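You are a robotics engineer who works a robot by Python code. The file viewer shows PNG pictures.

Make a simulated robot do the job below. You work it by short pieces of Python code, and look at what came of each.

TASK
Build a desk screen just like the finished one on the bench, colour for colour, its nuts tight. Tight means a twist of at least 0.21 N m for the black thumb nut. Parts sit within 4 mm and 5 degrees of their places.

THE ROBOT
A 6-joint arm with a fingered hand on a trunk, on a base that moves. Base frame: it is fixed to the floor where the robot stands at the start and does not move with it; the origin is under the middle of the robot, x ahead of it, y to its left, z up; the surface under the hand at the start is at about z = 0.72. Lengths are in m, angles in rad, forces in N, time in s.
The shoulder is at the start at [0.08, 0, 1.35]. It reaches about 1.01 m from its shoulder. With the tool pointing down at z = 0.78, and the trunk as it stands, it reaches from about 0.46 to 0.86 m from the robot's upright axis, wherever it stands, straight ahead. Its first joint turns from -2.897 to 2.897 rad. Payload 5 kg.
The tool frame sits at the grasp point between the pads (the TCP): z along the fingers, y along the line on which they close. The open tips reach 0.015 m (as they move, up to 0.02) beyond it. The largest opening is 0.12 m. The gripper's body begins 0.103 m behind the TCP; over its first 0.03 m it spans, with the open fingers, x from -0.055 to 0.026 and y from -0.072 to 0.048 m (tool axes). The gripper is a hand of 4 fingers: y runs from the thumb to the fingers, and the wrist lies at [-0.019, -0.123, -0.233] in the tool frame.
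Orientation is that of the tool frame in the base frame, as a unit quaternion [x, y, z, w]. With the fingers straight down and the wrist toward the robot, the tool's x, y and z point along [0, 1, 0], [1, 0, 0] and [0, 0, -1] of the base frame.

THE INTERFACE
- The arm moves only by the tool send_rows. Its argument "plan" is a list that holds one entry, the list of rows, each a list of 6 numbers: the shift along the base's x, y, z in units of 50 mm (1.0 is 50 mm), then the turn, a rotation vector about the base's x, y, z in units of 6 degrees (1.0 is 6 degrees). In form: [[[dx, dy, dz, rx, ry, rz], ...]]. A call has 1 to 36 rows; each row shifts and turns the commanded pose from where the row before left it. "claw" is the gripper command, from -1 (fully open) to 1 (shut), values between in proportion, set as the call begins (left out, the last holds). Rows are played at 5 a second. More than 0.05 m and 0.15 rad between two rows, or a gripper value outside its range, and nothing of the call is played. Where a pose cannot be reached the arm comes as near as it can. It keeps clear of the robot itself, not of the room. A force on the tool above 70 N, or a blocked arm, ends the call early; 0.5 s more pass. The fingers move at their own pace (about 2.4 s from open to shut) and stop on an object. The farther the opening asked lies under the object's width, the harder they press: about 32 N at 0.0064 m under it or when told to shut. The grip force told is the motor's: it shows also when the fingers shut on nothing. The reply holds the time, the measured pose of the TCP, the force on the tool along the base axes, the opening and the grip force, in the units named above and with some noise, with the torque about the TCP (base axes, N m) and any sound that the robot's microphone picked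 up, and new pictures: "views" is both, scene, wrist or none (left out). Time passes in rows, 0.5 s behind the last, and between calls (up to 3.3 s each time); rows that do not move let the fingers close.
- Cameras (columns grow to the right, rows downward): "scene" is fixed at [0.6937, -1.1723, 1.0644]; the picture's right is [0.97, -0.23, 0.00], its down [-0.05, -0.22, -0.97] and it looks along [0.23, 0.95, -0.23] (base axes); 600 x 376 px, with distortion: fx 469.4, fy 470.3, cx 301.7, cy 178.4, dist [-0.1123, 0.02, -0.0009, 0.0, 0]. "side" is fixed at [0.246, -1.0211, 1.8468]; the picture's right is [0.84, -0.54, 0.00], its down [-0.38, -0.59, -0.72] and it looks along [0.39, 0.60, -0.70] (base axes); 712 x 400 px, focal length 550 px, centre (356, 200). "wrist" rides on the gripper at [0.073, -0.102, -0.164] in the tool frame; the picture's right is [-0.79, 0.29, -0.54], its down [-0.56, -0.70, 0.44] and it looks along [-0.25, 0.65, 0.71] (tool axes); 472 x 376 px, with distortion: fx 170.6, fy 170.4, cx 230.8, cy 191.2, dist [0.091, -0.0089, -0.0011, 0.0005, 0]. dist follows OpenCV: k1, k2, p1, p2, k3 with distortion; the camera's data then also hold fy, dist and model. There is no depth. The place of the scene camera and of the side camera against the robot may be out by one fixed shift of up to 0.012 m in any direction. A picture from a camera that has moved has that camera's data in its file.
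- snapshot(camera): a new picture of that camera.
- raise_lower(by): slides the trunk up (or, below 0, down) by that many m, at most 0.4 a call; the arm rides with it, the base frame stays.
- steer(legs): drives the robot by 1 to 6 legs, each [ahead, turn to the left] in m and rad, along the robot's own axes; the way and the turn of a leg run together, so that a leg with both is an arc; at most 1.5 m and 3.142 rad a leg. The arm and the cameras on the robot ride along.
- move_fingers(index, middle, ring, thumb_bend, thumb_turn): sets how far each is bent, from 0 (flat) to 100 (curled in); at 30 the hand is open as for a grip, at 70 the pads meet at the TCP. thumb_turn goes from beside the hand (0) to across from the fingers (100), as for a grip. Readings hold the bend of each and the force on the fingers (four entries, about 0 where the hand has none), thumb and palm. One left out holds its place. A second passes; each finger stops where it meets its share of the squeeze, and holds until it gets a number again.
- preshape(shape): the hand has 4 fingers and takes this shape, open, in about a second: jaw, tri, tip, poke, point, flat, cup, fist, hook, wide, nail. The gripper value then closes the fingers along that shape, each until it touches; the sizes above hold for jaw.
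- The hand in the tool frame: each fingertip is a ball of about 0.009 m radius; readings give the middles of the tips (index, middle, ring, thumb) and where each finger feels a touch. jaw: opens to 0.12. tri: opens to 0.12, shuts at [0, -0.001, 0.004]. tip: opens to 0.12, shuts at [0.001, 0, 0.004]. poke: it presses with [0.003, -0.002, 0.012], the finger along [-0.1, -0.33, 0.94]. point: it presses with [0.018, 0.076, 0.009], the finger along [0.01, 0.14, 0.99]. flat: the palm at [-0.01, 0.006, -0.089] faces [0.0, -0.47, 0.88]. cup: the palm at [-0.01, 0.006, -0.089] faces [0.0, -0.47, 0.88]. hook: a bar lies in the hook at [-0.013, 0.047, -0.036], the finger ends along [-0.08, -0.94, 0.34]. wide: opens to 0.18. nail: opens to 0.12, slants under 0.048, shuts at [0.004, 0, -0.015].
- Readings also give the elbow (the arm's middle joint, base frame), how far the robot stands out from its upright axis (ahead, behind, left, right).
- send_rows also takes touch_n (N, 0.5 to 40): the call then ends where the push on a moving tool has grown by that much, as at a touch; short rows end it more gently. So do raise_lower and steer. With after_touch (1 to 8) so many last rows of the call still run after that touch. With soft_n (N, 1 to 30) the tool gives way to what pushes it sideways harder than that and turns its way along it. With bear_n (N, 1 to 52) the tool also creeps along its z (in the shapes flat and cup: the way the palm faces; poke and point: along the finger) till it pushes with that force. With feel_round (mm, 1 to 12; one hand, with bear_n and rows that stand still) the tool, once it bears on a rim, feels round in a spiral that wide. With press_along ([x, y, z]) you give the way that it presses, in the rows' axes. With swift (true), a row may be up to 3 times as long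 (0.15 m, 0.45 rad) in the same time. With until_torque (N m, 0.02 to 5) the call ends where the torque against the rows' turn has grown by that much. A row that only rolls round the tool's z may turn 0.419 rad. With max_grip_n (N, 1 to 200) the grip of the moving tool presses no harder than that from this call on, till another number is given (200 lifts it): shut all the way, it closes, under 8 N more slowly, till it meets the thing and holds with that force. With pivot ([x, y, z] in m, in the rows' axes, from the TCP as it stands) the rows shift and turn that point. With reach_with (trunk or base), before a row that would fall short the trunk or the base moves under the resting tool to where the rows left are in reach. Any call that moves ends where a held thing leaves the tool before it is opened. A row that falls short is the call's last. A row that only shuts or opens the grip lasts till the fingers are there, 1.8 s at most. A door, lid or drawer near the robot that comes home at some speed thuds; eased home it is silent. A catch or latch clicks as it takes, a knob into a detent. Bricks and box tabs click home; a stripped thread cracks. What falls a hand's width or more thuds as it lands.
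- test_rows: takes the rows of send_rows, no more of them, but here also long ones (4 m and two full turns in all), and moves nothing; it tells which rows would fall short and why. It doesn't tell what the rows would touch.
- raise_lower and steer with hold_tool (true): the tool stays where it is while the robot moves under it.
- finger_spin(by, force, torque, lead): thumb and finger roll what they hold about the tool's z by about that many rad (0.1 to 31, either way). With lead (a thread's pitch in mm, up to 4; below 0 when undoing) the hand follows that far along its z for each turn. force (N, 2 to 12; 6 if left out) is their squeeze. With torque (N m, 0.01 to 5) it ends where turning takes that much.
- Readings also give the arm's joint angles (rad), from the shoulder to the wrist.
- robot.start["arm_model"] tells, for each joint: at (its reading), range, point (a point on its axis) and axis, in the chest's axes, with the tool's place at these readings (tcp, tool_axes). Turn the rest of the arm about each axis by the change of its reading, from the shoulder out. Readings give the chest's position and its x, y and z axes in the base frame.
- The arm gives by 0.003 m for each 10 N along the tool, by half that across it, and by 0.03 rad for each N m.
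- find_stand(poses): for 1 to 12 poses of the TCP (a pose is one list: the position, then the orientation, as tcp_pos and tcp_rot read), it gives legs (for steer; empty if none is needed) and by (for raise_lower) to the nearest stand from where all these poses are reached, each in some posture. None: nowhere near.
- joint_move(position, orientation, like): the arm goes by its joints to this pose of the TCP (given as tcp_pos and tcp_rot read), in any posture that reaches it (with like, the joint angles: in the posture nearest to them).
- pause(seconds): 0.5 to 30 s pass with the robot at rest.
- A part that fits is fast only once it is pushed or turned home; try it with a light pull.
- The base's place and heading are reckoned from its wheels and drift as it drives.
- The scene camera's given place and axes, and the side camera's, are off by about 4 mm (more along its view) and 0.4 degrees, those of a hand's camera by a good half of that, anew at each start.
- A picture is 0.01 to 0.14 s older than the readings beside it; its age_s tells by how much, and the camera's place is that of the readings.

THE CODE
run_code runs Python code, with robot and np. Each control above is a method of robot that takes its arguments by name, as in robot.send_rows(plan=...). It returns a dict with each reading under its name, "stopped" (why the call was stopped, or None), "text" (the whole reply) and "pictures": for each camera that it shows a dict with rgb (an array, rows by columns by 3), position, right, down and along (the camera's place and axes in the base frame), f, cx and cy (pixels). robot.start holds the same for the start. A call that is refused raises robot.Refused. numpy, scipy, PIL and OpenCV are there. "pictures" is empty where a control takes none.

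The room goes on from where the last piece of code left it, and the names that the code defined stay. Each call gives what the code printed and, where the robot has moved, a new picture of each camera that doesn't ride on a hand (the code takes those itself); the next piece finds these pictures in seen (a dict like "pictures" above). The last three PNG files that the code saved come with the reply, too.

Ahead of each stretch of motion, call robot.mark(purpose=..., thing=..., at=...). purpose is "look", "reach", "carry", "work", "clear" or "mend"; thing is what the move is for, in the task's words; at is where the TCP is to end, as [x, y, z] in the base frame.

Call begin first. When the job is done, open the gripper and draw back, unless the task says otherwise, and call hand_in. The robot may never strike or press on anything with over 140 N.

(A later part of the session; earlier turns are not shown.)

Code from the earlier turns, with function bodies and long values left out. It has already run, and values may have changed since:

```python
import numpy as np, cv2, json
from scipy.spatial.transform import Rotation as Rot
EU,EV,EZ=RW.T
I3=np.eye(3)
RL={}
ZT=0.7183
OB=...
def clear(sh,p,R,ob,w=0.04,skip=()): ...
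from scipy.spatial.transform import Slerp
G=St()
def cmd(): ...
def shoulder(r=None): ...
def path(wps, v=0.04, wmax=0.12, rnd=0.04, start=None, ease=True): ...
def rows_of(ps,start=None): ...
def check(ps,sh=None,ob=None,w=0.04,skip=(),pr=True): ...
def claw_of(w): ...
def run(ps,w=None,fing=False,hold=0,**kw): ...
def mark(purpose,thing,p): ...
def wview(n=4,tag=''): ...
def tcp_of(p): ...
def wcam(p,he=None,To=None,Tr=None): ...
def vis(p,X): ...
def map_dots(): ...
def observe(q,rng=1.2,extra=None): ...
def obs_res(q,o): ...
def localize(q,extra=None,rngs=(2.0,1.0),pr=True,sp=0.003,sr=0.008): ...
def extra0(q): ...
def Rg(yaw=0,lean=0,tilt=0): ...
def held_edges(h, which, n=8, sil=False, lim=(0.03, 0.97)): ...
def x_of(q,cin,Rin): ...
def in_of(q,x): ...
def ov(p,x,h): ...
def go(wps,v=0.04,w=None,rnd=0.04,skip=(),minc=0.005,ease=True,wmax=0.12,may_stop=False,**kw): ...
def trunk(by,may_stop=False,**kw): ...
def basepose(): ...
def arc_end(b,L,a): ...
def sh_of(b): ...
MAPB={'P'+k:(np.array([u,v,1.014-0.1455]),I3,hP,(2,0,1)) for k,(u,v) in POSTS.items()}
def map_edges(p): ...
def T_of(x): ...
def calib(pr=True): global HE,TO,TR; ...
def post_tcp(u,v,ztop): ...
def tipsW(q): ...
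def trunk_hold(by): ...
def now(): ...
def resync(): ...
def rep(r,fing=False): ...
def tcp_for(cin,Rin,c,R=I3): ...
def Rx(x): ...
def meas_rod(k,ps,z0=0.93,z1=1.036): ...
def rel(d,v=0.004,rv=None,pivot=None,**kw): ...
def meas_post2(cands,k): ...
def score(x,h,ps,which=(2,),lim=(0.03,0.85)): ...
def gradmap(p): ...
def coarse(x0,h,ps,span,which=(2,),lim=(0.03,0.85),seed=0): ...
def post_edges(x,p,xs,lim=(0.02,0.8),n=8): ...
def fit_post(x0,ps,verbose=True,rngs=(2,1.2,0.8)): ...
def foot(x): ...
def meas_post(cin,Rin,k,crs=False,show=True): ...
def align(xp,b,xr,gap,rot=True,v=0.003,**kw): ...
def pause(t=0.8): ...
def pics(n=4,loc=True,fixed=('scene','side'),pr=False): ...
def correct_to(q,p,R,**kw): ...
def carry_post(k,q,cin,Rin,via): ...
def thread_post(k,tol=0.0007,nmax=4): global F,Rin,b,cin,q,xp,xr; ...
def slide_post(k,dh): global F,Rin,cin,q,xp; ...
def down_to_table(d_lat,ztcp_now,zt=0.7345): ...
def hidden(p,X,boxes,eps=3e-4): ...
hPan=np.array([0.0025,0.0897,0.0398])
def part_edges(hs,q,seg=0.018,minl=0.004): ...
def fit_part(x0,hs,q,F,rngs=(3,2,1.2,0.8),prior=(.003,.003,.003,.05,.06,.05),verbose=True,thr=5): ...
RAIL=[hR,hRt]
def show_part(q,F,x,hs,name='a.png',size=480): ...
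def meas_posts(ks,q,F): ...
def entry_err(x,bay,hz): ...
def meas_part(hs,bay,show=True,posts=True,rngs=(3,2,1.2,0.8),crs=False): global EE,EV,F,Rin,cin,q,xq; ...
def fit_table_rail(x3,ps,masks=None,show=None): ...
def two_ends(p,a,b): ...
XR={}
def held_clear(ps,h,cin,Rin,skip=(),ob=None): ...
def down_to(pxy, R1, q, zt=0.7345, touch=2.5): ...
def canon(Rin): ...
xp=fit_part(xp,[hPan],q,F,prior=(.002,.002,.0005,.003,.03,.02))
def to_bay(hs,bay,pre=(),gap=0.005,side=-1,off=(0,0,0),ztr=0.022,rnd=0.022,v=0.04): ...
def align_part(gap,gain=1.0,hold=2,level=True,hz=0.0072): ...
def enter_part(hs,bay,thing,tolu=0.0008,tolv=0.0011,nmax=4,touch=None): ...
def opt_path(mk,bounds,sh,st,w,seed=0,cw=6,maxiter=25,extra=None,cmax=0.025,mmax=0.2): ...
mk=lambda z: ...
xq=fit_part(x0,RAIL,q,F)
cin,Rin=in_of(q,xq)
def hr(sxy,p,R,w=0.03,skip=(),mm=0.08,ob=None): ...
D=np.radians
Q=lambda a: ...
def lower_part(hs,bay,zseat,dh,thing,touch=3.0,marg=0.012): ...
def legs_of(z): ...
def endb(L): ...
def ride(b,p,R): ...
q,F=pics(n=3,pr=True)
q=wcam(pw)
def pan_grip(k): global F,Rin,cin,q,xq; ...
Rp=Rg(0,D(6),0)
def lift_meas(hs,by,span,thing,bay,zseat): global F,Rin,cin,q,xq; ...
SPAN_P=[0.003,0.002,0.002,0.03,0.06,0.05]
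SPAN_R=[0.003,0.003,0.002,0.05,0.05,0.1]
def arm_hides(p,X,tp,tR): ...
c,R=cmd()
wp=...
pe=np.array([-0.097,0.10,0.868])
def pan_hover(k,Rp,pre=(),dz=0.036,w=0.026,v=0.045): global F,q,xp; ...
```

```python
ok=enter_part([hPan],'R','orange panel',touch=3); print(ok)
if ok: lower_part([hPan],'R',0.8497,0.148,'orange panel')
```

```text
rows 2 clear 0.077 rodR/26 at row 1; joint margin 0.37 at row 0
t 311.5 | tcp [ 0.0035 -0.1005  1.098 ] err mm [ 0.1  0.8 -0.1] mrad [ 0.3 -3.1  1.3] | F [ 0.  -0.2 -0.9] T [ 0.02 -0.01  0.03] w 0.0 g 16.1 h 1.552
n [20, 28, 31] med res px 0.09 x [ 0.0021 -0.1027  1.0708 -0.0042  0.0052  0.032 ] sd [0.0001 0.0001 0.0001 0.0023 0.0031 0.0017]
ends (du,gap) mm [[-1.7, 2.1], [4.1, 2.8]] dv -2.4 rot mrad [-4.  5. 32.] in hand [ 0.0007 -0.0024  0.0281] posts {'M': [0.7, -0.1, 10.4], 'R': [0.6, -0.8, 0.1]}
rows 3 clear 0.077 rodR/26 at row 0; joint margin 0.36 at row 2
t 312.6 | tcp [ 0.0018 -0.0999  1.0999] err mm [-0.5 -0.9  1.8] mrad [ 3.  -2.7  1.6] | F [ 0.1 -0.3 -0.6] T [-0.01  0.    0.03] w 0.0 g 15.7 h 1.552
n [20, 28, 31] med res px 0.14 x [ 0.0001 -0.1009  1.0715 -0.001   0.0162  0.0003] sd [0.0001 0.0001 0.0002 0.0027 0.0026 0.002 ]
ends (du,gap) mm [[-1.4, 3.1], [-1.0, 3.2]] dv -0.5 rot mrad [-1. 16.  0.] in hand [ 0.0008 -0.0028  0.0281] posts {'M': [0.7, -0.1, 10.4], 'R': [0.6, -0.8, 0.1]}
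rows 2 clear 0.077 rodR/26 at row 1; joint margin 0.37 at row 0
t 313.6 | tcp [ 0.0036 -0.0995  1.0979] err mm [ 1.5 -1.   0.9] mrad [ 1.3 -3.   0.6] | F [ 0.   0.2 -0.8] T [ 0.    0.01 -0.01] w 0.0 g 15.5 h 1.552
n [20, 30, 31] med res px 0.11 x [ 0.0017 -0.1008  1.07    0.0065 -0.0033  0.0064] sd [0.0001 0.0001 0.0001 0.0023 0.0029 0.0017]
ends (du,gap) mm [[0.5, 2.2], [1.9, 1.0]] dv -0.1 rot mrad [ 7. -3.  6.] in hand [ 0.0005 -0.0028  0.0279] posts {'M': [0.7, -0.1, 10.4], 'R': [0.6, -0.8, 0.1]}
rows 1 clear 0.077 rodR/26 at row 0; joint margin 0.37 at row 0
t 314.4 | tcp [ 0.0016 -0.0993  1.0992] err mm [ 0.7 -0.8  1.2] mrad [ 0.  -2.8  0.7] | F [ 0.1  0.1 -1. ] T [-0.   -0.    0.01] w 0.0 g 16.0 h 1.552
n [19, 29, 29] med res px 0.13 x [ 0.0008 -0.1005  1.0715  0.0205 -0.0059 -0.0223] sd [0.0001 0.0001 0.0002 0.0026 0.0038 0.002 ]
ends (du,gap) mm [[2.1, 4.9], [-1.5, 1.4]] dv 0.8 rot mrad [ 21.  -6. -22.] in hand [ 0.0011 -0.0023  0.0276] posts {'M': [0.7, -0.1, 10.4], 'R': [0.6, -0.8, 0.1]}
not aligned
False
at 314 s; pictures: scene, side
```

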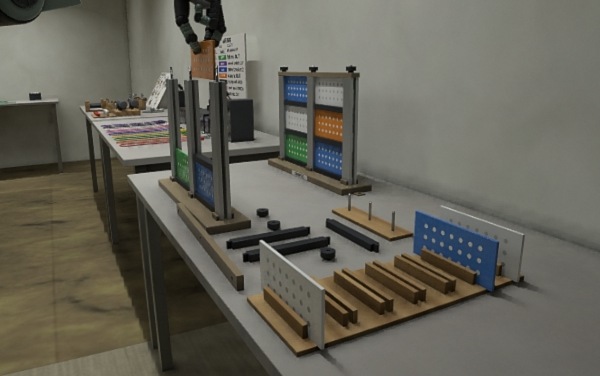

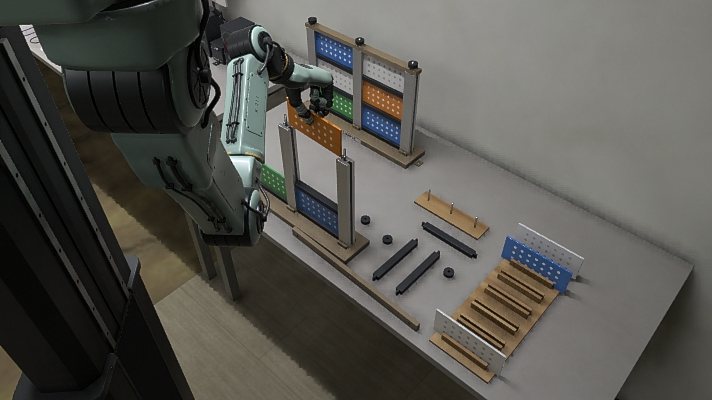

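```python
for l in G.log[-6:]: print(l['t'],l['gripper_width'],l['finger_force'],l['finger forces'],l['bend'],l['fingertips'][0],l['fingertips'][1],l['fingertips'][3])
meas_part([hPan],'R',posts=True)
```

```text
306.7 0.0 16.3 [8.5, 6.8, 0.1, 0.1, 15.0, 0.1] [70.0, 70.0, 100.0, 69.0, 100.0] [0.0113, 0.0062, 0.0055] [-0.0115, 0.0071, 0.0051] [-0.0002, -0.0123, 0.0032]
310.6 0.0 16.4 [8.9, 6.8, 0.0, 0.0, 15.6, 0.0] [70.0, 70.0, 100.0, 69.0, 100.0] [0.011, 0.0067, 0.0046] [-0.0115, 0.0071, 0.0051] [-0.0002, -0.0123, 0.0032]
311.5 0.0 16.1 [9.0, 6.8, 0.0, 0.0, 15.9, 0.1] [70.0, 70.0, 100.0, 69.0, 100.0] [0.0112, 0.0053, 0.0042] [-0.0115, 0.0084, 0.0049] [-0.0002, -0.0123, 0.0032]
312.6 0.0 15.7 [9.0, 6.8, 0.1, 0.0, 15.8, 0.0] [70.0, 70.0, 100.0, 69.0, 100.0] [0.0112, 0.0053, 0.0042] [-0.0115, 0.0084, 0.0049] [-0.0002, -0.0123, 0.0032]
313.6 0.0 15.5 [9.3, 6.7, 0.0, 0.0, 16.2, 0.0] [70.0, 70.0, 100.0, 69.0, 100.0] [0.0112, 0.0051, 0.0052] [-0.0111, 0.0073, 0.0055] [-0.0002, -0.0123, 0.0032]
314.4 0.0 16.0 [8.3, 6.9, 0.0, 0.0, 15.1, 0.1] [70.0, 70.0, 100.0, 69.0, 100.0] [0.0095, 0.0057, 0.0049] [-0.0111, 0.0073, 0.0055] [-0.0004, -0.0113, 0.0035]
n [19, 29, 29] med res px 0.12 x [ 0.0008 -0.1005  1.0715  0.0211 -0.005  -0.0223] sd [0.0001 0.0001 0.0002 0.0025 0.0036 0.0019]
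ends (du,gap) mm [[2.1, 5.0], [-1.5, 1.3]] dv 0.8 rot mrad [ 21.  -5. -22.] in hand [ 0.0011 -0.0024  0.0275] posts {'M': [0.7, -0.1, 13.1], 'R': [0.6, -0.8, 1.2]}
at 314 s; pictures: a.png
```

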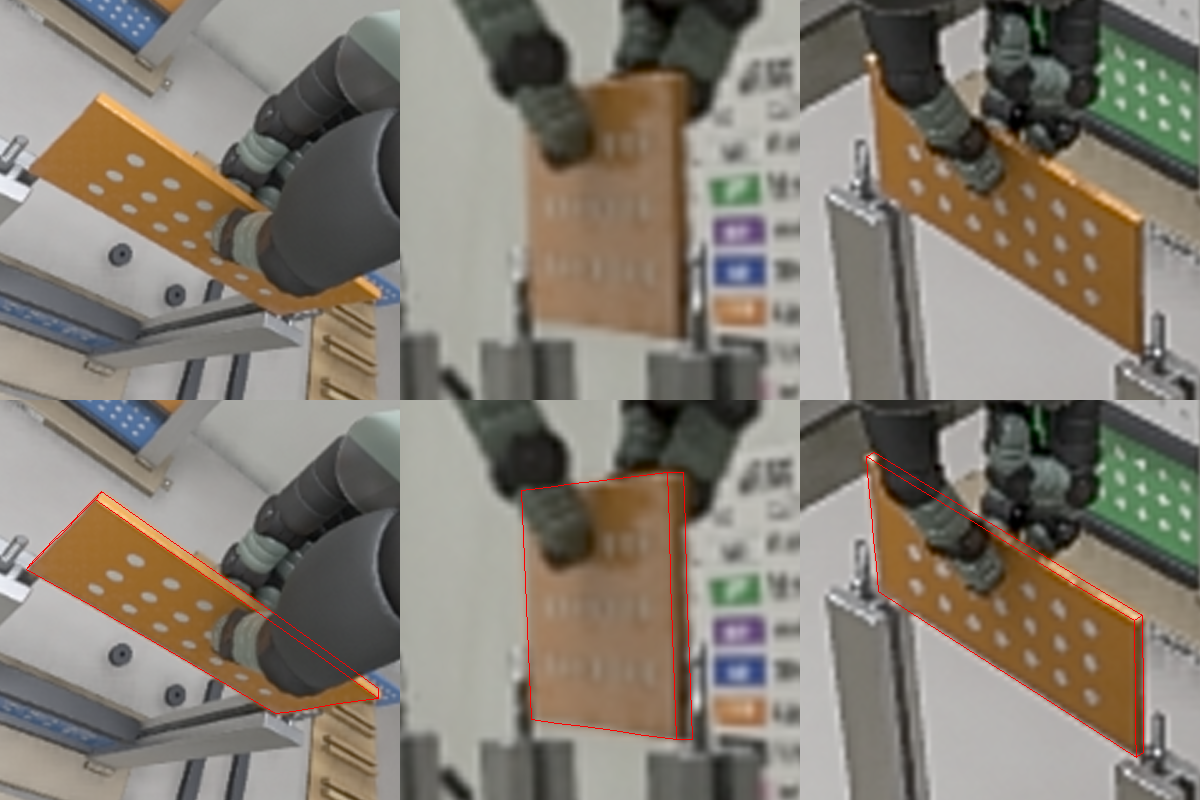

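```python
ok=enter_part([hPan],'R','orange panel',touch=3,tolu=0.001,nmax=2); print(ok)
if ok: lower_part([hPan],'R',0.8497,0.148,'orange panel')
```

```text
rows 2 clear 0.078 rodR/26 at row 0; joint margin 0.37 at row 0
t 315.6 | tcp [ 0.0016 -0.0996  1.0964] err mm [ 0.9 -1.7 -0.4] mrad [ 3.2 -1.9 -2.6] | F [-0. -0. -1.] T [ 0.02  0.01 -0.01] w 0.0 g 16.2 h 1.552
n [19, 38, 30] med res px 0.14 x [ 0.0002 -0.1004  1.0693 -0.0266  0.0355 -0.0035] sd [0.0001 0.0001 0.0002 0.0025 0.0024 0.0018]
ends (du,gap) mm [[-1.8, -1.4], [-2.0, 3.2]] dv -1.0 rot mrad [-27.  36.  -4.] in hand [ 0.0006 -0.0031  0.0282] posts {'M': [0.7, -0.1, 13.1], 'R': [0.6, -0.8, 1.2]}
rows 3 clear 0.078 rodR/26 at row 2; joint margin 0.38 at row 0
t 316.7 | tcp [ 0.0002 -0.0995  1.0972] err mm [ 0.1 -0.9 -0.9] mrad [-2.5  2.6 -3.3] | F [-0.2  0.1 -1. ] T [-0.01  0.   -0.  ] w 0.0 g 15.7 h 1.552
n [19, 29, 29] med res px 0.1 x [-0.0015 -0.1005  1.0701  0.0063 -0.0012  0.0017] sd [0.0001 0.0001 0.0002 0.0027 0.0022 0.002 ]
ends (du,gap) mm [[-2.5, 2.3], [-1.9, 1.2]] dv 0.2 rot mrad [ 6. -1.  2.] in hand [ 0.0005 -0.0034  0.0277] posts {'M': [0.7, -0.1, 13.1], 'R': [0.6, -0.8, 1.2]}
not aligned
False
at 317 s; pictures: scene, side
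```

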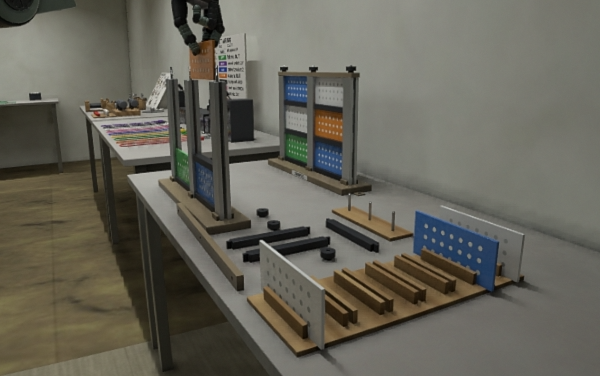

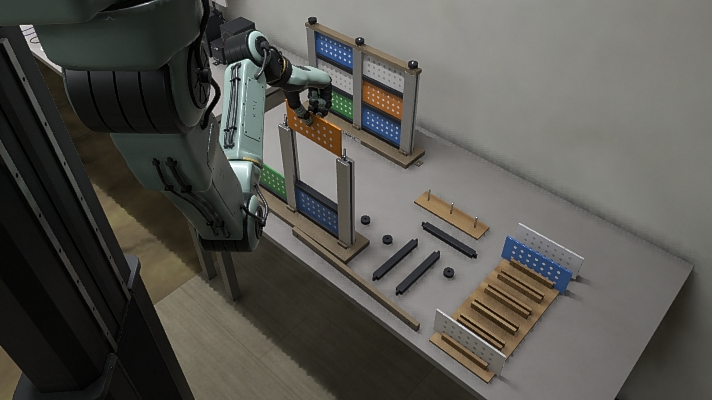

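```python
c,R=cmd(); e=np.array([-EE[:,0].mean(),-EV,0]); g=EE[:,1].max()
r=run([(c+e*0.6,R),(c+e,R),(c+e,R)]+[(c+e+[0,0,-z],R) for z in np.linspace(0.0008,g+0.004,5)],hold=1,touch_n=3,fing=True)
meas_part([hPan],'R',posts=False)
```

```text
t 318.7 | tcp [ 0.0046 -0.0995  1.0903] err mm [ 2.3 -0.7 -1.5] mrad [-2.6  1.7 -1.2] | F [ 0.3  0.3 -0.4] T [-0.02 -0.   -0.01] w 0.0 g 16.1 h 1.552
   ff [8.6, 6.6, 0.0, 0.0, 15.3, 0.0] tips [[0.0095, 0.0057, 0.0049], [-0.0111, 0.0073, 0.0055], [-0.0329, -0.0048, -0.0777], [-0.0004, -0.0113, 0.0035]]
   >> touch: [[0.0105, -0.0002, 0.0056], [-0.011, 0.0007, 0.0043], -, [-0.0011, -0.0036, 0.0047]]
n [19, 25, 30] med res px 0.14 x [ 0.002  -0.1007  1.0641 -0.001   0.0011 -0.0034] sd [0.0001 0.0001 0.0002 0.0029 0.0026 0.0022]
ends (du,gap) mm [[1.4, -4.4], [1.1, -4.2]] dv -0.3 rot mrad [-1.  1. -3.] in hand [ 0.0005 -0.0032  0.0281] posts {'M': [0.7, -0.1, 13.1], 'R': [0.6, -0.8, 1.2]}
at 319 s; pictures: scene, side, a.png
```

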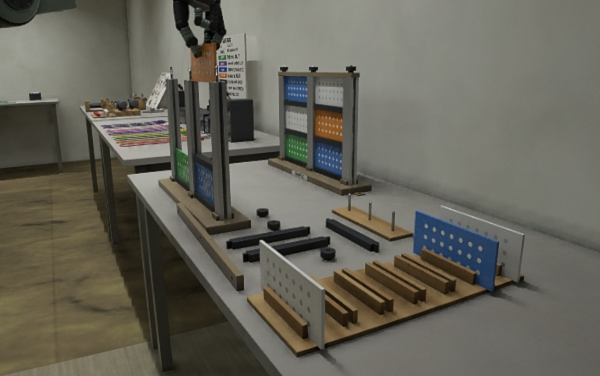

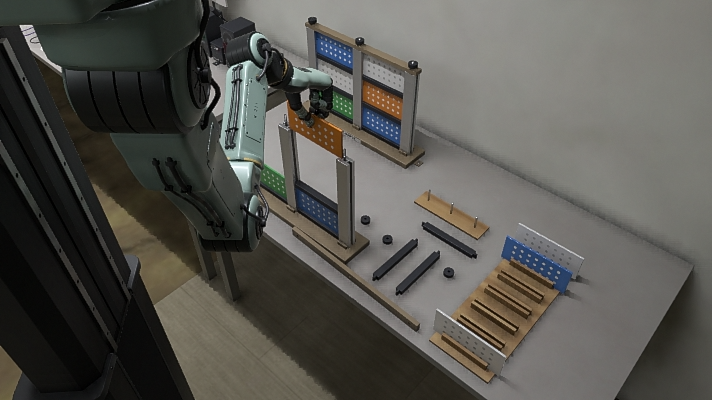

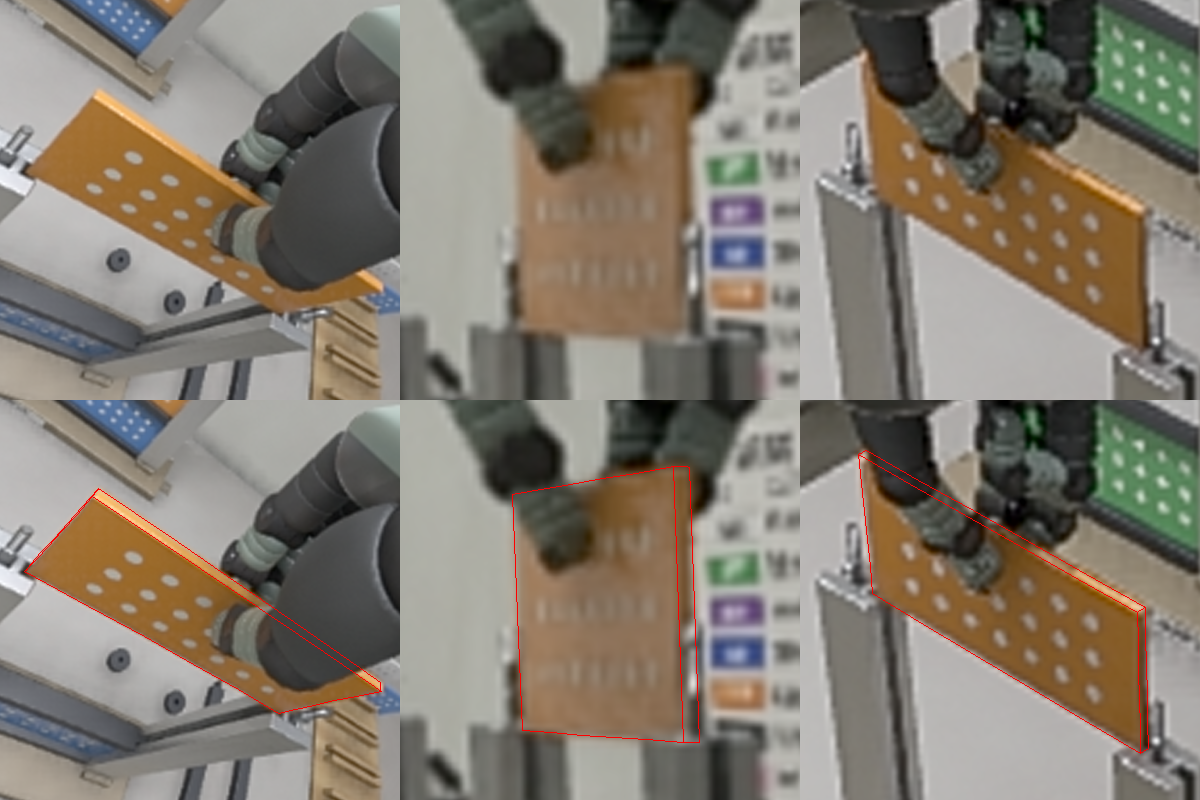

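```python
lower_part([hPan],'R',0.8497,0.148,'orange panel')
def enter_part(hs,bay,thing,nmax=3,touch=3):
    for i in range(nmax+1):
        du=EE[:,0].mean(); dy=abs(EE[0,0]-EE[1,0]); dl=abs(EE[0,1]-EE[1,1]); k=1 if i==0 else 1.3
        if abs(du)<0.0014*k and dy<0.0012*k and abs(EV)<0.0016*k and dl<0.003 and abs(xq[4])<(0.05 if hs[0][2]<0.01 else 0.022): break
        if i==nmax: print('not aligned'); return False
        align_part(0.0025,0.9,hz=hs[0][2])
        meas_part(hs,bay,show=False,posts=False)
    c,R=cmd(); e=np.array([-EE[:,0].mean(),-EV,0])*0.8; g=EE[:,1].max(); g0=max(EE[:,1].min()-0.0015,0)
    r=run([(c+e+[0,0,-g0*0.6],R),(c+e+[0,0,-g0],R)]+[(c+e+[0,0,-z],R) for z in np.linspace(g0+0.001,g+0.004,4)],hold=1,touch_n=touch)
    meas_part(hs,bay,posts=False)
    return EE[:,1].max()<-0.0015
sh=shoulder(); c,R=cmd()
for k in('r1','r2'):
  for l in(-3,0,3,6):
    Rr=Rg(RL[k][2],D(l),-0.03); pg=np.r_[RL[k][:2],0.735]
    print(k,l,[tuple(np.round(clear(sh,pg+[0,0,dz],Rr,OB,0.036)[:2],3).tolist()) for dz in(0,0.03,0.06,0.1,0.15)],clear(sh,pg,Rr,OB,0.036)[2])
```

```text
clear 0.031422987367348776 margin 0.42323536102773285 arm part 0.01456532755885202
rows 3 clear 0.065 rodR/26 at row 2; joint margin 0.43 at row 0
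t 319.7 | tcp [ 0.0023 -0.0996  1.0772] err mm [ 0.9 -1.   0.1] mrad [ 2.6 -0.  -1.5] | F [-0.1 -1.4 -1.5] T [ 0.04 -0.03 -0.  ] w 0.0 g 15.8 h 1.552
t 322.1 | tcp [ 0.0021 -0.0996  0.9301] err mm [ 0.7 -1.   0.9] mrad [ 6.2 -1.  -2.9] | F [-0.5 -0.4 -1.3] T [0. 0. 0.] w 0.0 g 16.3 h 1.405
n [11, 14, 15] med res px 0.1 x [ 0.0013 -0.1005  0.9033  0.0094  0.0013 -0.0098] sd [0.0003 0.003  0.0004 0.0131 0.0035 0.0099]
ends (du,gap) mm [[1.2, -164.3], [-0.2, -165.9]] dv 0.3 rot mrad [  9.   1. -10.] in hand [ 0.0004 -0.0039  0.0275] posts {'M': [0.7, -0.1, 13.1], 'R': [0.6, -0.8, 1.2]}
t 323.8 | tcp [ 0.0023 -0.0989  0.917 ] err mm [0. 0. 0.] mrad [0. 0. 0.] | F [0.3 0.1 1.8] T [-0.01  0.   -0.01] w 0.0 g 16.3 h 1.405
   ff [8.3, 7.4, 0.1, 0.0, 15.8, 0.1] tips [[0.0122, 0.0065, 0.0048], [-0.0104, 0.0087, 0.0043], [-0.0329, -0.0048, -0.0777], [0.0009, -0.0127, 0.0034]]
   >> touch: [[0.0116, 0.0003, 0.0039], [-0.0106, 0.0013, 0.0041], -, [0.0013, -0.0044, 0.0039]]
   >> stopped in row 6: the force on the tool changed by as much as was asked; the commanded pose now lies on the row's line, as far along as the tool got
n [11, 15, 15] med res px 0.1 x [ 0.0017 -0.1008  0.8891  0.0048 -0.002  -0.0065] sd [0.0004 0.003  0.0006 0.0131 0.0028 0.0095]
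ends (du,gap) mm [[1.5, -178.8], [0.6, -179.7]] dv -0.2 rot mrad [ 5. -2. -7.] in hand [ 0.0006 -0.003   0.0288] posts {'M': [0.7, -0.1, 13.1], 'R': [0.6, -0.8, 1.2]}
bottom 0.8493427408656833 seat 0.8497
r1 -3 [(0.054, 0.2), (0.054, 0.267), (0.054, 0.318), (0.054, 0.259), (0.054, 0.149)] pR/19
r1 0 [(0.053, 0.241), (0.053, 0.299), (0.053, 0.346), (0.053, 0.277), (0.053, 0.169)] pR/19
r1 3 [(0.052, 0.274), (0.052, 0.327), (0.052, 0.371), (0.052, 0.298), (0.052, 0.191)] pR/19
r1 6 [(0.051, 0.302), (0.051, 0.352), (0.051, 0.394), (0.051, 0.321), (0.051, 0.215)] pR/19
r2 -3 [(0.082, 0.119), (0.101, 0.211), (0.115, 0.271), (0.123, 0.212), (0.123, 0.099)] pan0/4
r2 0 [(0.076, 0.178), (0.099, 0.25), (0.113, 0.303), (0.123, 0.225), (0.123, 0.115)] pan0/4
r2 3 [(0.07, 0.22), (0.098, 0.282), (0.112, 0.331), (0.122, 0.242), (0.122, 0.133)] pan0/4
r2 6 [(0.064, 0.254), (0.093, 0.31), (0.111, 0.355), (0.122, 0.261), (0.122, 0.154)] pan0/4
at 324 s; pictures: scene, side, a.png
```

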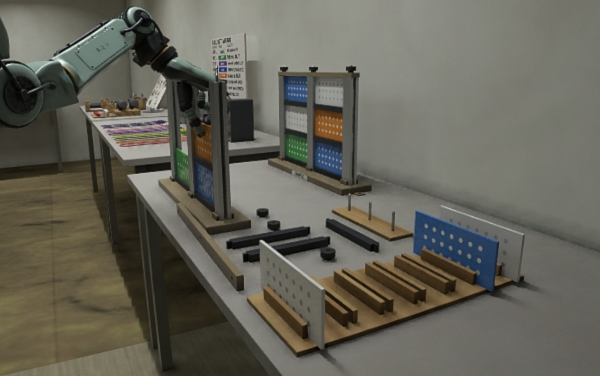

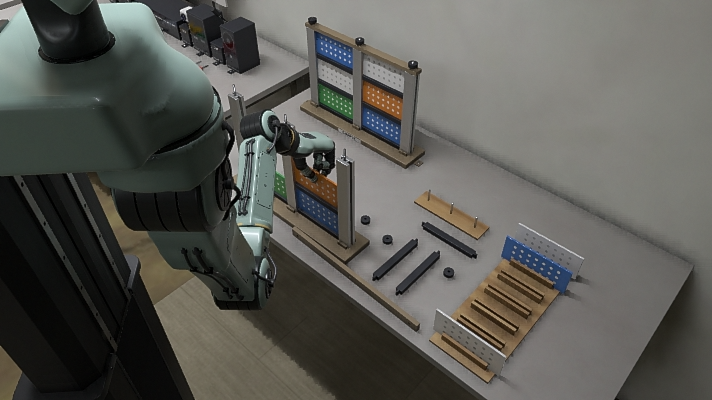

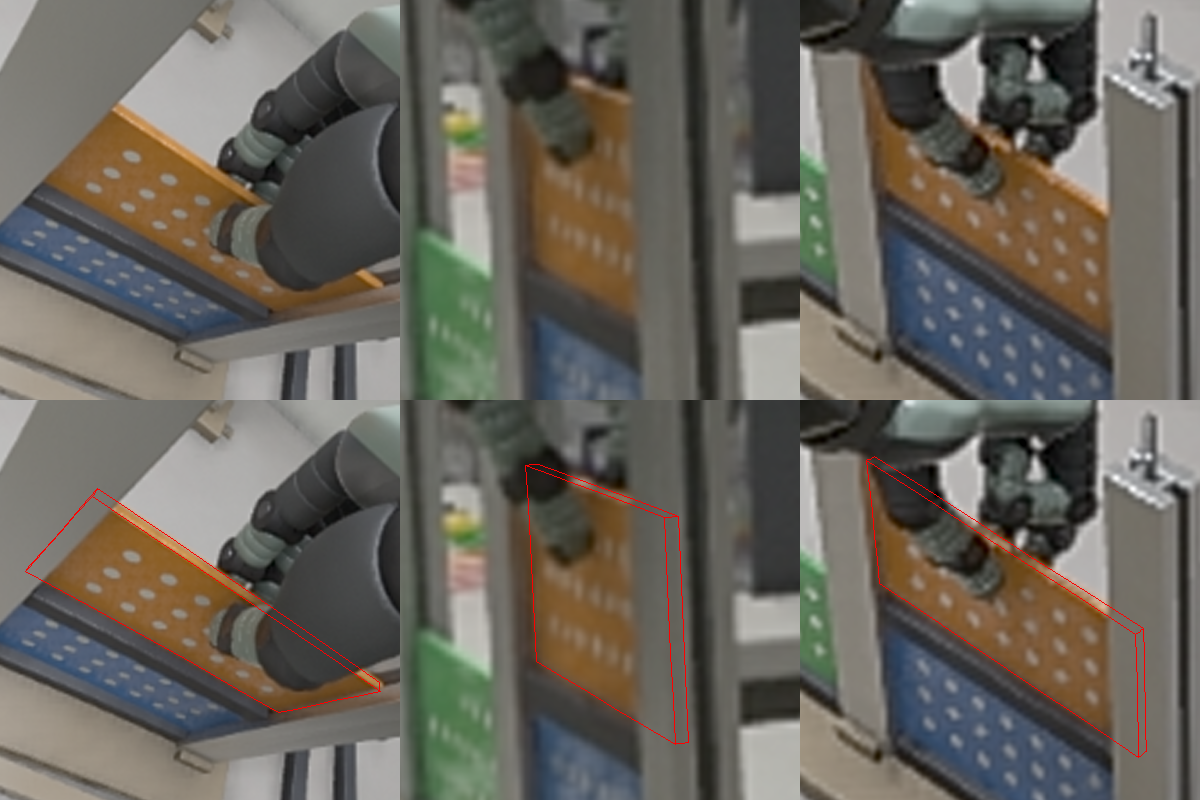

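```python
MAPB['pR1']=(np.array([0,-0.1,0.8893]),I3,hPan,()); OB['panR']=((0,-0.1,0.833),(0.003,0.09,0.096))
pe=np.array([-0.105,-0.11,0.96]); Rr=Rg(RL['r1'][2],D(3),-0.03); pg=np.r_[RL['r1'][:2]+[0.001,0],0.735]
wp1=[(c+[0,0,0.004],R),(c+[0,0,0.04],R),(pe,Rp)]
wp2=[(np.array([-0.085,-0.32,0.86]),Rg(0.25,D(5),0)),(np.array([0.035,-0.335,0.79]),Rg(1.3,D(3),-0.03)),(pg+[0,0,0.025],Rr)]
a_=check(path(wp1,rnd=0.02),w=0.026); b_=check(path(wp2,start=wp1[-1]),w=0.07); print(clear(sh,pe,Rp,OB,0.12))
assert min(a_[0],b_[0])>0.012 and min(a_[1],b_[1])>0.05
mark('clear','orange panel',pe)
run([],w=0.026,hold=2)
go(wp1,rnd=0.02)
mark('reach','rail',pg)
rep(robot.preshape(shape='tip'))
def rail_hover(k,wps):
    global q,F
    go(wps,w=0.036,max_grip_n=14,fing=True)
    q,F=pics(n=4,pr=True); MAPB.pop(k)
    x0=np.array([RL[k][0],RL[k][1],ZT+0.0076,0,0,RL[k][2]])
    XR[k]=fit_part(x0,RAIL,q,F,prior=(.002,.002,.0005,.003,.003,.02)); show_part(q,F,XR[k],RAIL,'a.png',size=400); print(q['tp'],tipsW(q))
rail_hover('r1',wp2)
```

```text
rows 6 clear 0.029 pR/26 at row 2; joint margin 0.20 at row 5
rows 19 clear 0.010 pR/25 at row 2; joint margin 0.23 at row 0
(np.float64(0.027014384268956474), np.float64(0.20001442976420902), 'pR/26')
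Traceback (most recent call last):
  File "code128", line 7, in <module>
    assert min(a_[0],b_[0])>0.012 and min(a_[1],b_[1])>0.05
           ^^^^^^^^^^^^^^^^^^^^^^^^^^^^^^^^^^^^^^^^^^^^^^^^
AssertionError
at 324 s; pictures: none, as the robot has not moved
```

```python
wp2=[(np.array([-0.11,-0.25,0.90]),Rg(0.05,D(5),0)),(np.array([-0.075,-0.345,0.845]),Rg(0.4,D(5),0)),(np.array([0.035,-0.335,0.79]),Rg(1.3,D(3),-0.03)),(pg+[0,0,0.025],Rr)]
b_=check(path(wp2,start=wp1[-1]),w=0.09)
assert min(a_[0],b_[0])>0.015 and min(a_[1],b_[1])>0.05
mark('clear','orange panel',pe)
run([],w=0.026,hold=2)
go(wp1,rnd=0.02)
mark('reach','rail',pg)
rep(robot.preshape(shape='tip'))
def rail_hover(k,wps):
    global q,F
    go(wps,w=0.036,max_grip_n=14,fing=True)
    q,F=pics(n=4,pr=True); MAPB.pop(k)
    x0=np.array([RL[k][0],RL[k][1],ZT+0.0076,0,0,RL[k][2]])
    XR[k]=fit_part(x0,RAIL,q,F,prior=(.002,.002,.0005,.003,.003,.02)); show_part(q,F,XR[k],RAIL,'a.png',size=400); print(q['tp'],tipsW(q))
rail_hover('r1',wp2)
```

```text
rows 19 clear 0.017 pR/25 at row 1; joint margin 0.22 at row 0
t 325.4 | tcp [ 0.0024 -0.0989  0.9166] err mm [ 0.1  0.1 -0.3] mrad [ 0.8 -0.4 -0.3] | F [0.1 0.1 0.4] T [-0.01  0.01 -0.02] w 0.0259 g 0.0 h 1.405
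rows 6 clear 0.029 pR/26 at row 2; joint margin 0.20 at row 5
t 327.1 | tcp [-0.1057 -0.1111  0.9582] err mm [-0.7 -1.1 -1.8] mrad [ 0.1 -4.7 -0.6] | F [ 0.6 -0.3 -0.5] T [-0.02  0.01  0.03] w 0.0259 g 0.1 h 1.405
t 328.0 | tcp [-0.1056 -0.1111  0.9582] err mm [-0.6 -1.1 -1.8] mrad [-0.3 -3.2 -0.9] | F [-0.7  0.4 -0.9] T [ 0.01 -0.02  0.01] w 0.1157 g 0.1 h 1.405
rows 19 clear 0.029 pR/25 at row 1; joint margin 0.22 at row 0
t 332.1 | tcp [ 0.0543 -0.3286  0.7601] err mm [ 1.4 -0.4  0.1] mrad [ 5.8 -1.2  1.2] | F [ 0.8  0.3 -0.2] T [ 0.03 -0.01  0.  ] w 0.0346 g 0.0 h 1.405
   ff [0.0, 0.0, 0.1, 0.0, 0.1, 0.0] tips [[0.001, 0.0272, 0.0045], [-0.0115, -0.004, -0.0558], [-0.0336, -0.0079, -0.0655], [-0.0007, -0.0274, 0.0041]]
loc: dots 65 edges 42 shift mm [-1.3  0.6 -1.6] rot mrad [ 0.3 -0.2  0.8] sd [0.3 0.2 0.3 0.5 0.7 0.5] med 0.32
n [20, 29, 0] med res px 0.13 x [ 0.0527 -0.328   0.7255 -0.      0.0006  1.5593] sd [0.0002 0.0002 0.0002 0.0027 0.0028 0.0035]
[ 0.053  -0.3279  0.7585] [[ 0.0523 -0.3005  0.7549]
 [ 0.0614 -0.334   0.8146]
 [ 0.083  -0.3383  0.8254]
 [ 0.0538 -0.3551  0.7534]]
at 332 s; pictures: scene, side, a.png
```

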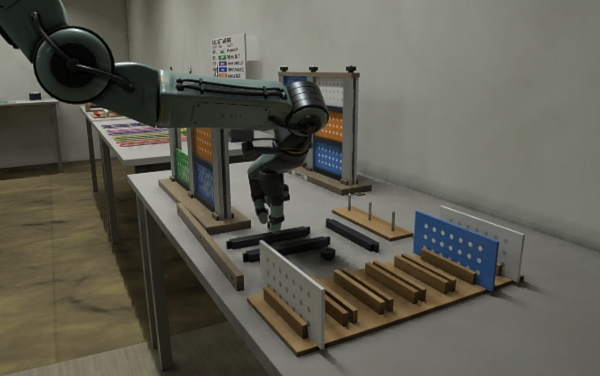

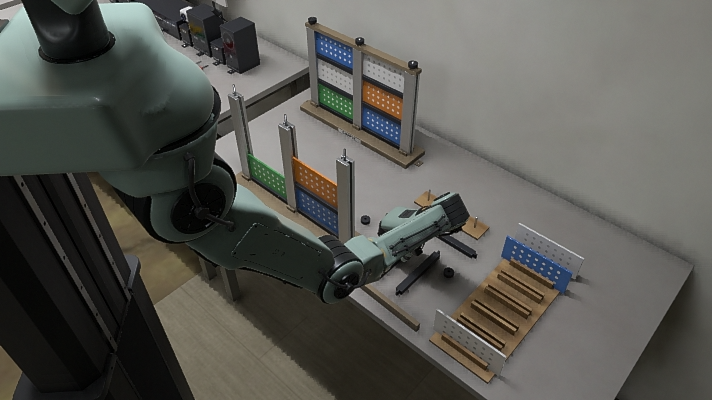

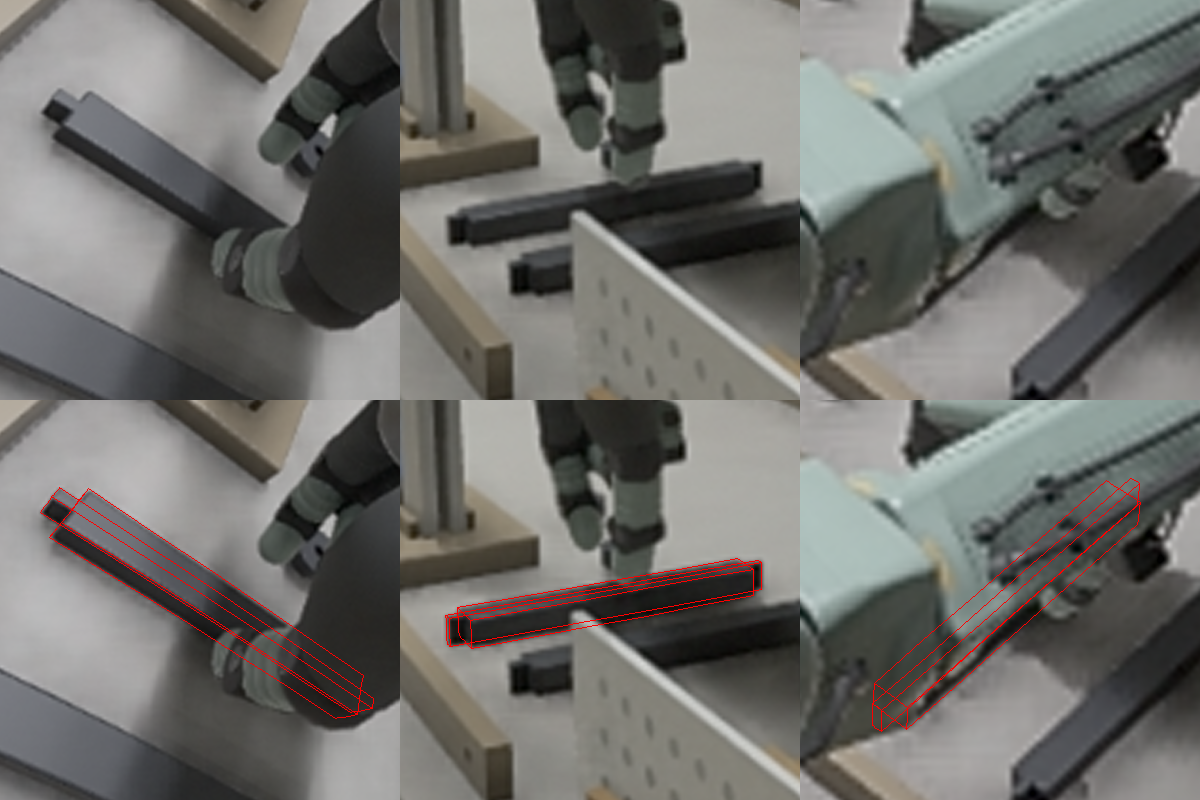

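```python
def rail_grip(k,Rr):
    global q,F,cin,Rin
    T_=tipsW(q); off=(T_[0]+T_[3])/2-q['tp']
    r=down_to(XR[k][:2]-off[:2],Rr,q,zt=0.7345)
    q,F=pics(n=3,loc=False); x=fit_part(XR[k],RAIL,q,{},prior=(.003,.003,.001,.003,.003,.03)); print(in_of(q,x)[0],q['tp'])
    assert r['stopped'] and q['tp'][2]<0.739 and abs(in_of(q,x)[0][1])<0.005
    r=run([],w=0,hold=3,max_grip_n=14,fing=True)
    q,F=pics(n=3,loc=False)
    x=fit_part(x,RAIL,q,{},prior=(.003,.003,.001,.01,.01,.03)); cin,Rin=in_of(q,x); Rin=canon(Rin); print(cin,Rot.from_matrix(Rin).as_euler('xyz'))
    assert r['finger forces'][0]>8 and 0.011<r['gripper_width']<0.02
rail_grip('r1',Rg(XR['r1'][5],D(3),-0.03))
lift_meas(RAIL,0.146,SPAN_R,'rail','L',0.834)
```

```text
t 334.7 | tcp [ 0.054  -0.3299  0.7344] err mm [0. 0. 0.] mrad [0. 0. 0.] | F [-0.6 -0.3 -0.3] T [ 0.01 -0.03  0.03] w 0.0358 g 0.0 h 1.405
   ff [0.0, 0.1, 0.0, 0.0, 0.2, 0.1] tips [[0.001, 0.0272, 0.0045], [-0.0115, -0.004, -0.0558], [-0.0336, -0.0079, -0.0655], [-0.0003, -0.0271, 0.0019]]
   >> stopped in row 10: the force on the tool changed by as much as was asked; the commanded pose now lies on the row's line, as far along as the tool got
n [18] med res px 0.06 x [ 0.0532 -0.3283  0.7246 -0.0001  0.0006  1.5643] sd [0.0001 0.0009 0.0016 0.003  0.003  0.0042]
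[0.0014 0.0014 0.0097] [ 0.054  -0.3299  0.7344]
t 336.8 | tcp [ 0.0541 -0.33    0.7342] err mm [ 0.1 -0.1 -0.1] mrad [ 0.5 -0.1 -0.2] | F [-0.3 -0.   0.2] T [-0.05  0.   -0.02] w 0.0162 g 14.2 h 1.405
   ff [12.5, 0.0, 0.0, 0.0, 12.3, 0.0] tips [[0.0024, 0.0152, 0.0057], [-0.0109, -0.0051, -0.0668], [-0.0333, -0.0074, -0.0745], [0.0002, -0.0183, 0.0032]]
   >> touch: [[0.0024, 0.0092, 0.0037], -, -, [0.0006, -0.0109, 0.0034]]
n [18] med res px 0.08 x [ 0.0534 -0.3296  0.7245 -0.0152  0.0051  1.6   ] sd [0.0002 0.0005 0.0009 0.019  0.0114 0.0105]
[0.0013 0.0001 0.0097] [-3.0893 -0.0358  1.5364]
t 338.8 | tcp [ 0.056  -0.3304  0.8806] err mm [ 1.9 -0.4  0.2] mrad [-1.3  1.6 -2.2] | F [ 0.6  0.8 -0.1] T [ 0.02  0.03 -0.02] w 0.0162 g 13.8 h 1.551
loc: dots 26 edges 55 shift mm [-0.8  0.2 -0.5] rot mrad [3.  2.5 1.3] sd [0.6 0.3 0.4 0.8 1.3 0.7] med 0.43
n [19, 30, 11] med res px 0.1 x [ 0.0538 -0.3288  0.8699 -0.022   0.0098  1.5969] sd [0.0001 0.0002 0.0001 0.0076 0.008  0.0032]
[0.0014 0.0005 0.0104] [[0.0024, 0.0152, 0.0057], [-0.0117, -0.0043, -0.0696], [-0.0334, -0.0062, -0.077], [0.0002, -0.0183, 0.0032]] [12.4, 0.1, 0.0, 0.0, 12.5, 0.1]
at 339 s; pictures: scene, side, a.png
```

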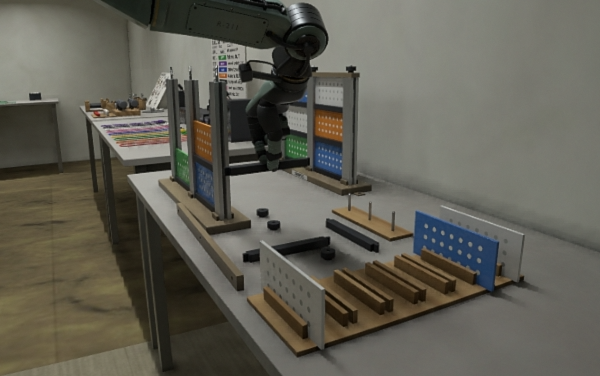

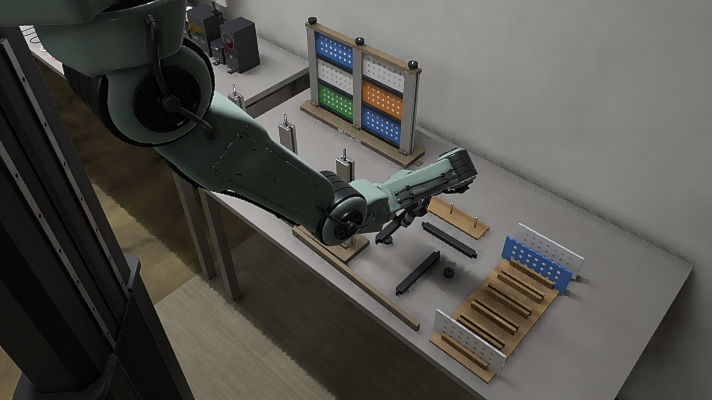

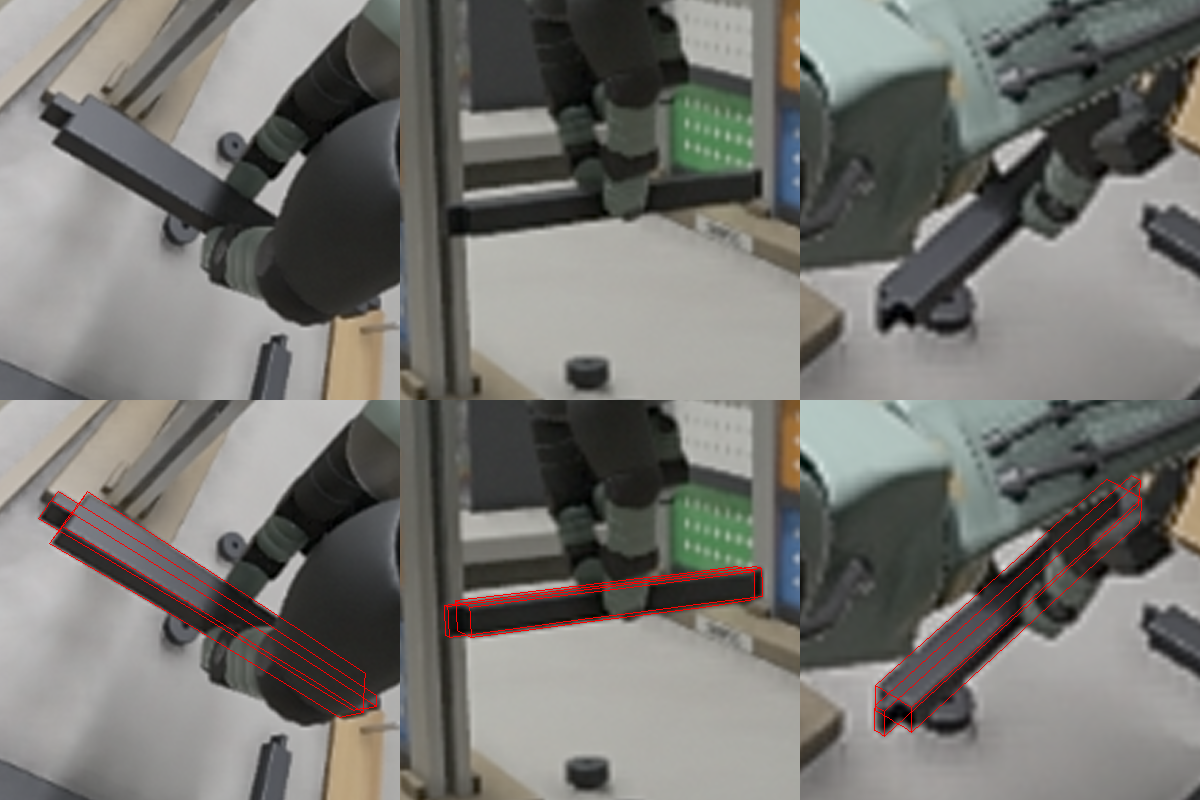

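```python
pt,Rt_=tcp_for(cin,Rin,(0,0.1,1.04)); c,R=cmd(); sl=Slerp([0,1],Rot.from_matrix([R,Rt_]))
to_bay(RAIL,'L',pre=[((0.055,-0.335,0.98),sl(0.45).as_matrix()),((0.045,-0.30,None),sl(0.9).as_matrix()),((0.015,-0.1,None),None)],side=-1,off=(-0.001,-0.0015,0),v=0.045)
```

```text
held (0.0143, 'pR', 9) [[0.001, 0.054, 1.1], [-0.002, 0.09, 1.091], [-0.002, 0.096, 1.065], [-0.002, 0.098, 1.052]]
rows 24 clear 0.051 pM/26 at row 23; joint margin 0.30 at row 0
t 344.1 | tcp [-0.0017  0.0972  1.0513] err mm [ 0.3 -0.4 -0.3] mrad [ 6.4 -3.8 -6.3] | F [ 0.7  0.3 -0.1] T [-0.   -0.01  0.02] w 0.0162 g 13.4 h 1.550
   ff [12.2, 0.1, 0.0, 0.0, 12.2, 0.0] tips [[0.0024, 0.0152, 0.0057], [-0.0117, -0.0043, -0.0696], [-0.0334, -0.0062, -0.077], [0.0002, -0.0183, 0.0032]]
   >> touch: [[0.0017, 0.009, 0.0045], -, -, [-0.0001, -0.0118, 0.0032]]
n [19, 22, 21] med res px 0.15 x [-0.0019  0.0987  1.0419  0.0189 -0.0104 -0.0023] sd [0.0002 0.0001 0.0003 0.0038 0.0125 0.0029]
ends (du,gap) mm [[-1.3, 7.4], [-2.6, 4.1]] dv -0.9 rot mrad [ 19. -10.  -2.] in hand [ 0.0014 -0.0001  0.0103] posts {'L': [-0.3, -0.3, -3.2], 'M': [0.8, -0.1, 14.6]}
at 344 s; pictures: scene, side, a.png
```

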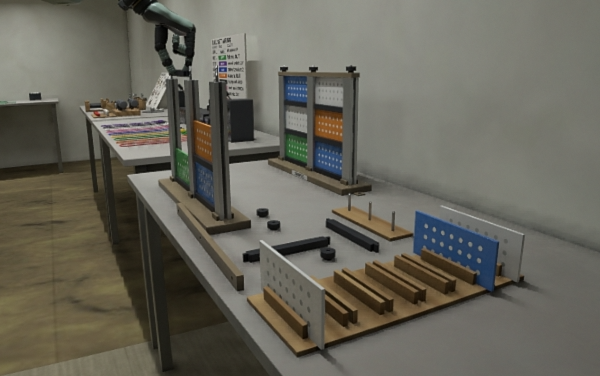

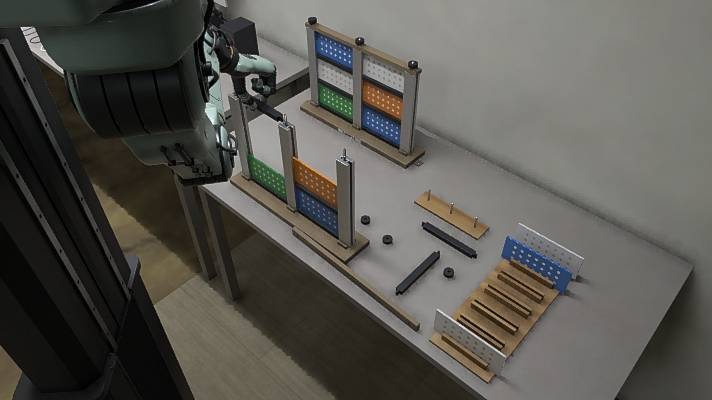

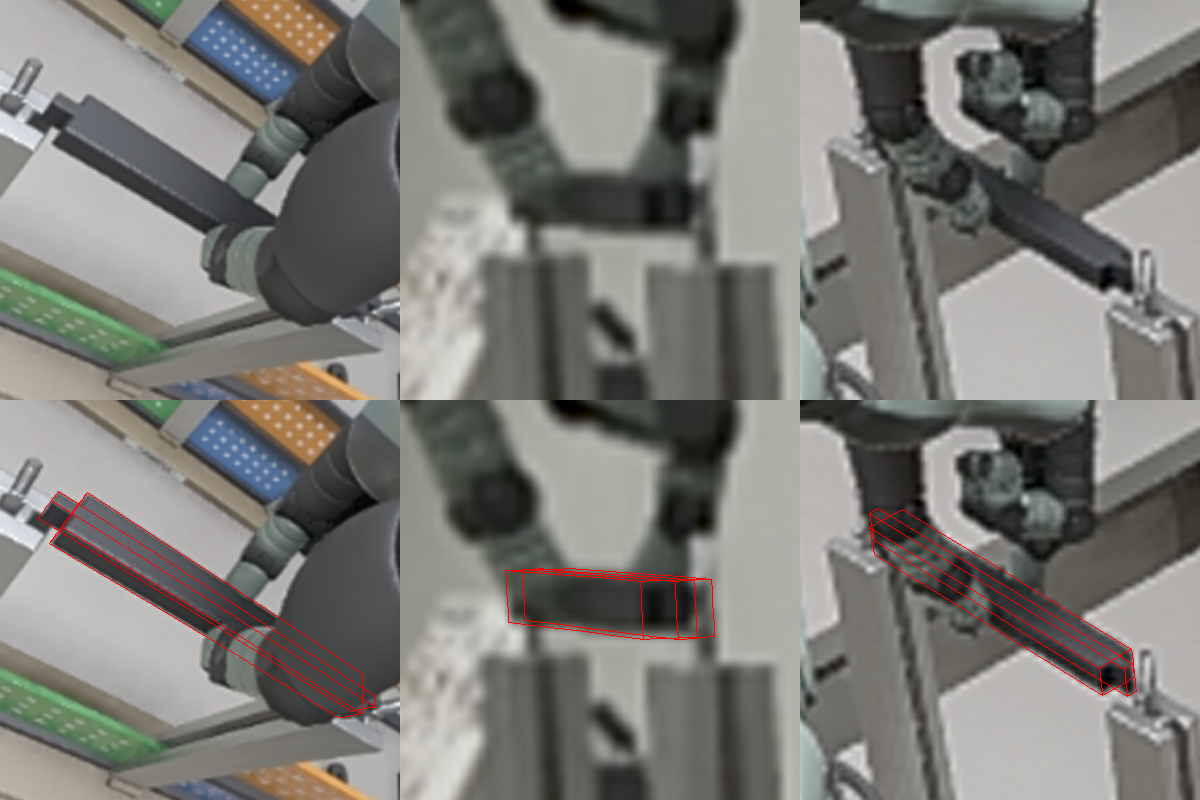

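```python
ok=enter_part(RAIL,'L','rail'); print(ok)
if ok: lower_part(RAIL,'L',0.834,0.165,'rail')
```

```text
rows 2 clear 0.051 pM/26 at row 0; joint margin 0.39 at row 1
t 345.0 | tcp [-0.0021  0.0976  1.0482] err mm [-1.9 -1.2 -0.2] mrad [ 5.  -1.8 -4.4] | F [-0.2  0.1 -0.9] T [0.02 0.02 0.  ] w 0.0166 g 14.0 h 1.550
n [17, 11, 22] med res px 0.16 x [-0.0012  0.1     1.0383 -0.0048 -0.0341 -0.0567] sd [0.0005 0.0002 0.0007 0.0096 0.0111 0.0063]
ends (du,gap) mm [[4.3, 1.8], [-6.4, 2.4]] dv 0.1 rot mrad [ -5. -34. -57.] in hand [0.0021 0.0003 0.0105] posts {'L': [-0.3, -0.3, -3.2], 'M': [0.8, -0.1, 14.6]}
rows 5 clear 0.052 pM/26 at row 0; joint margin 0.39 at row 0
t 346.5 | tcp [0.0015 0.0988 1.0502] err mm [0.1 0.2 1.1] mrad [ 1.6 -1.4 -2.8] | F [ 0.   0.1 -0.9] T [ 0.04 -0.01  0.02] w 0.0164 g 13.5 h 1.550
n [19, 19, 22] med res px 0.11 x [-0.      0.1021  1.0405 -0.0058  0.0021  0.0279] sd [0.0002 0.0001 0.0002 0.0036 0.0109 0.0026]
ends (du,gap) mm [[-2.1, 3.8], [1.7, 4.8]] dv 2.2 rot mrad [-6.  2. 28.] in hand [ 0.0018 -0.0004  0.0092] posts {'L': [-0.3, -0.3, -3.2], 'M': [0.8, -0.1, 14.6]}
rows 2 clear 0.051 pM/26 at row 1; joint margin 0.39 at row 1
t 347.4 | tcp [-0.0003  0.0977  1.0482] err mm [-1.9  1.   0.4] mrad [ 4.6  0.2 -9.4] | F [ 0.3 -0.1 -1.1] T [-0.    0.02  0.02] w 0.0164 g 13.5 h 1.550
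n [19, 22, 22] med res px 0.16 x [-0.0008  0.1     1.0387 -0.0051 -0.0095 -0.0049] sd [0.0002 0.0001 0.0002 0.0038 0.0125 0.0041]
ends (du,gap) mm [[0.0, 2.1], [-1.8, 3.0]] dv 0.2 rot mrad [ -5. -10.  -5.] in hand [ 0.0018 -0.0006  0.0093] posts {'L': [-0.3, -0.3, -3.2], 'M': [0.8, -0.1, 14.6]}
not aligned
False
at 347 s; pictures: scene, side
```

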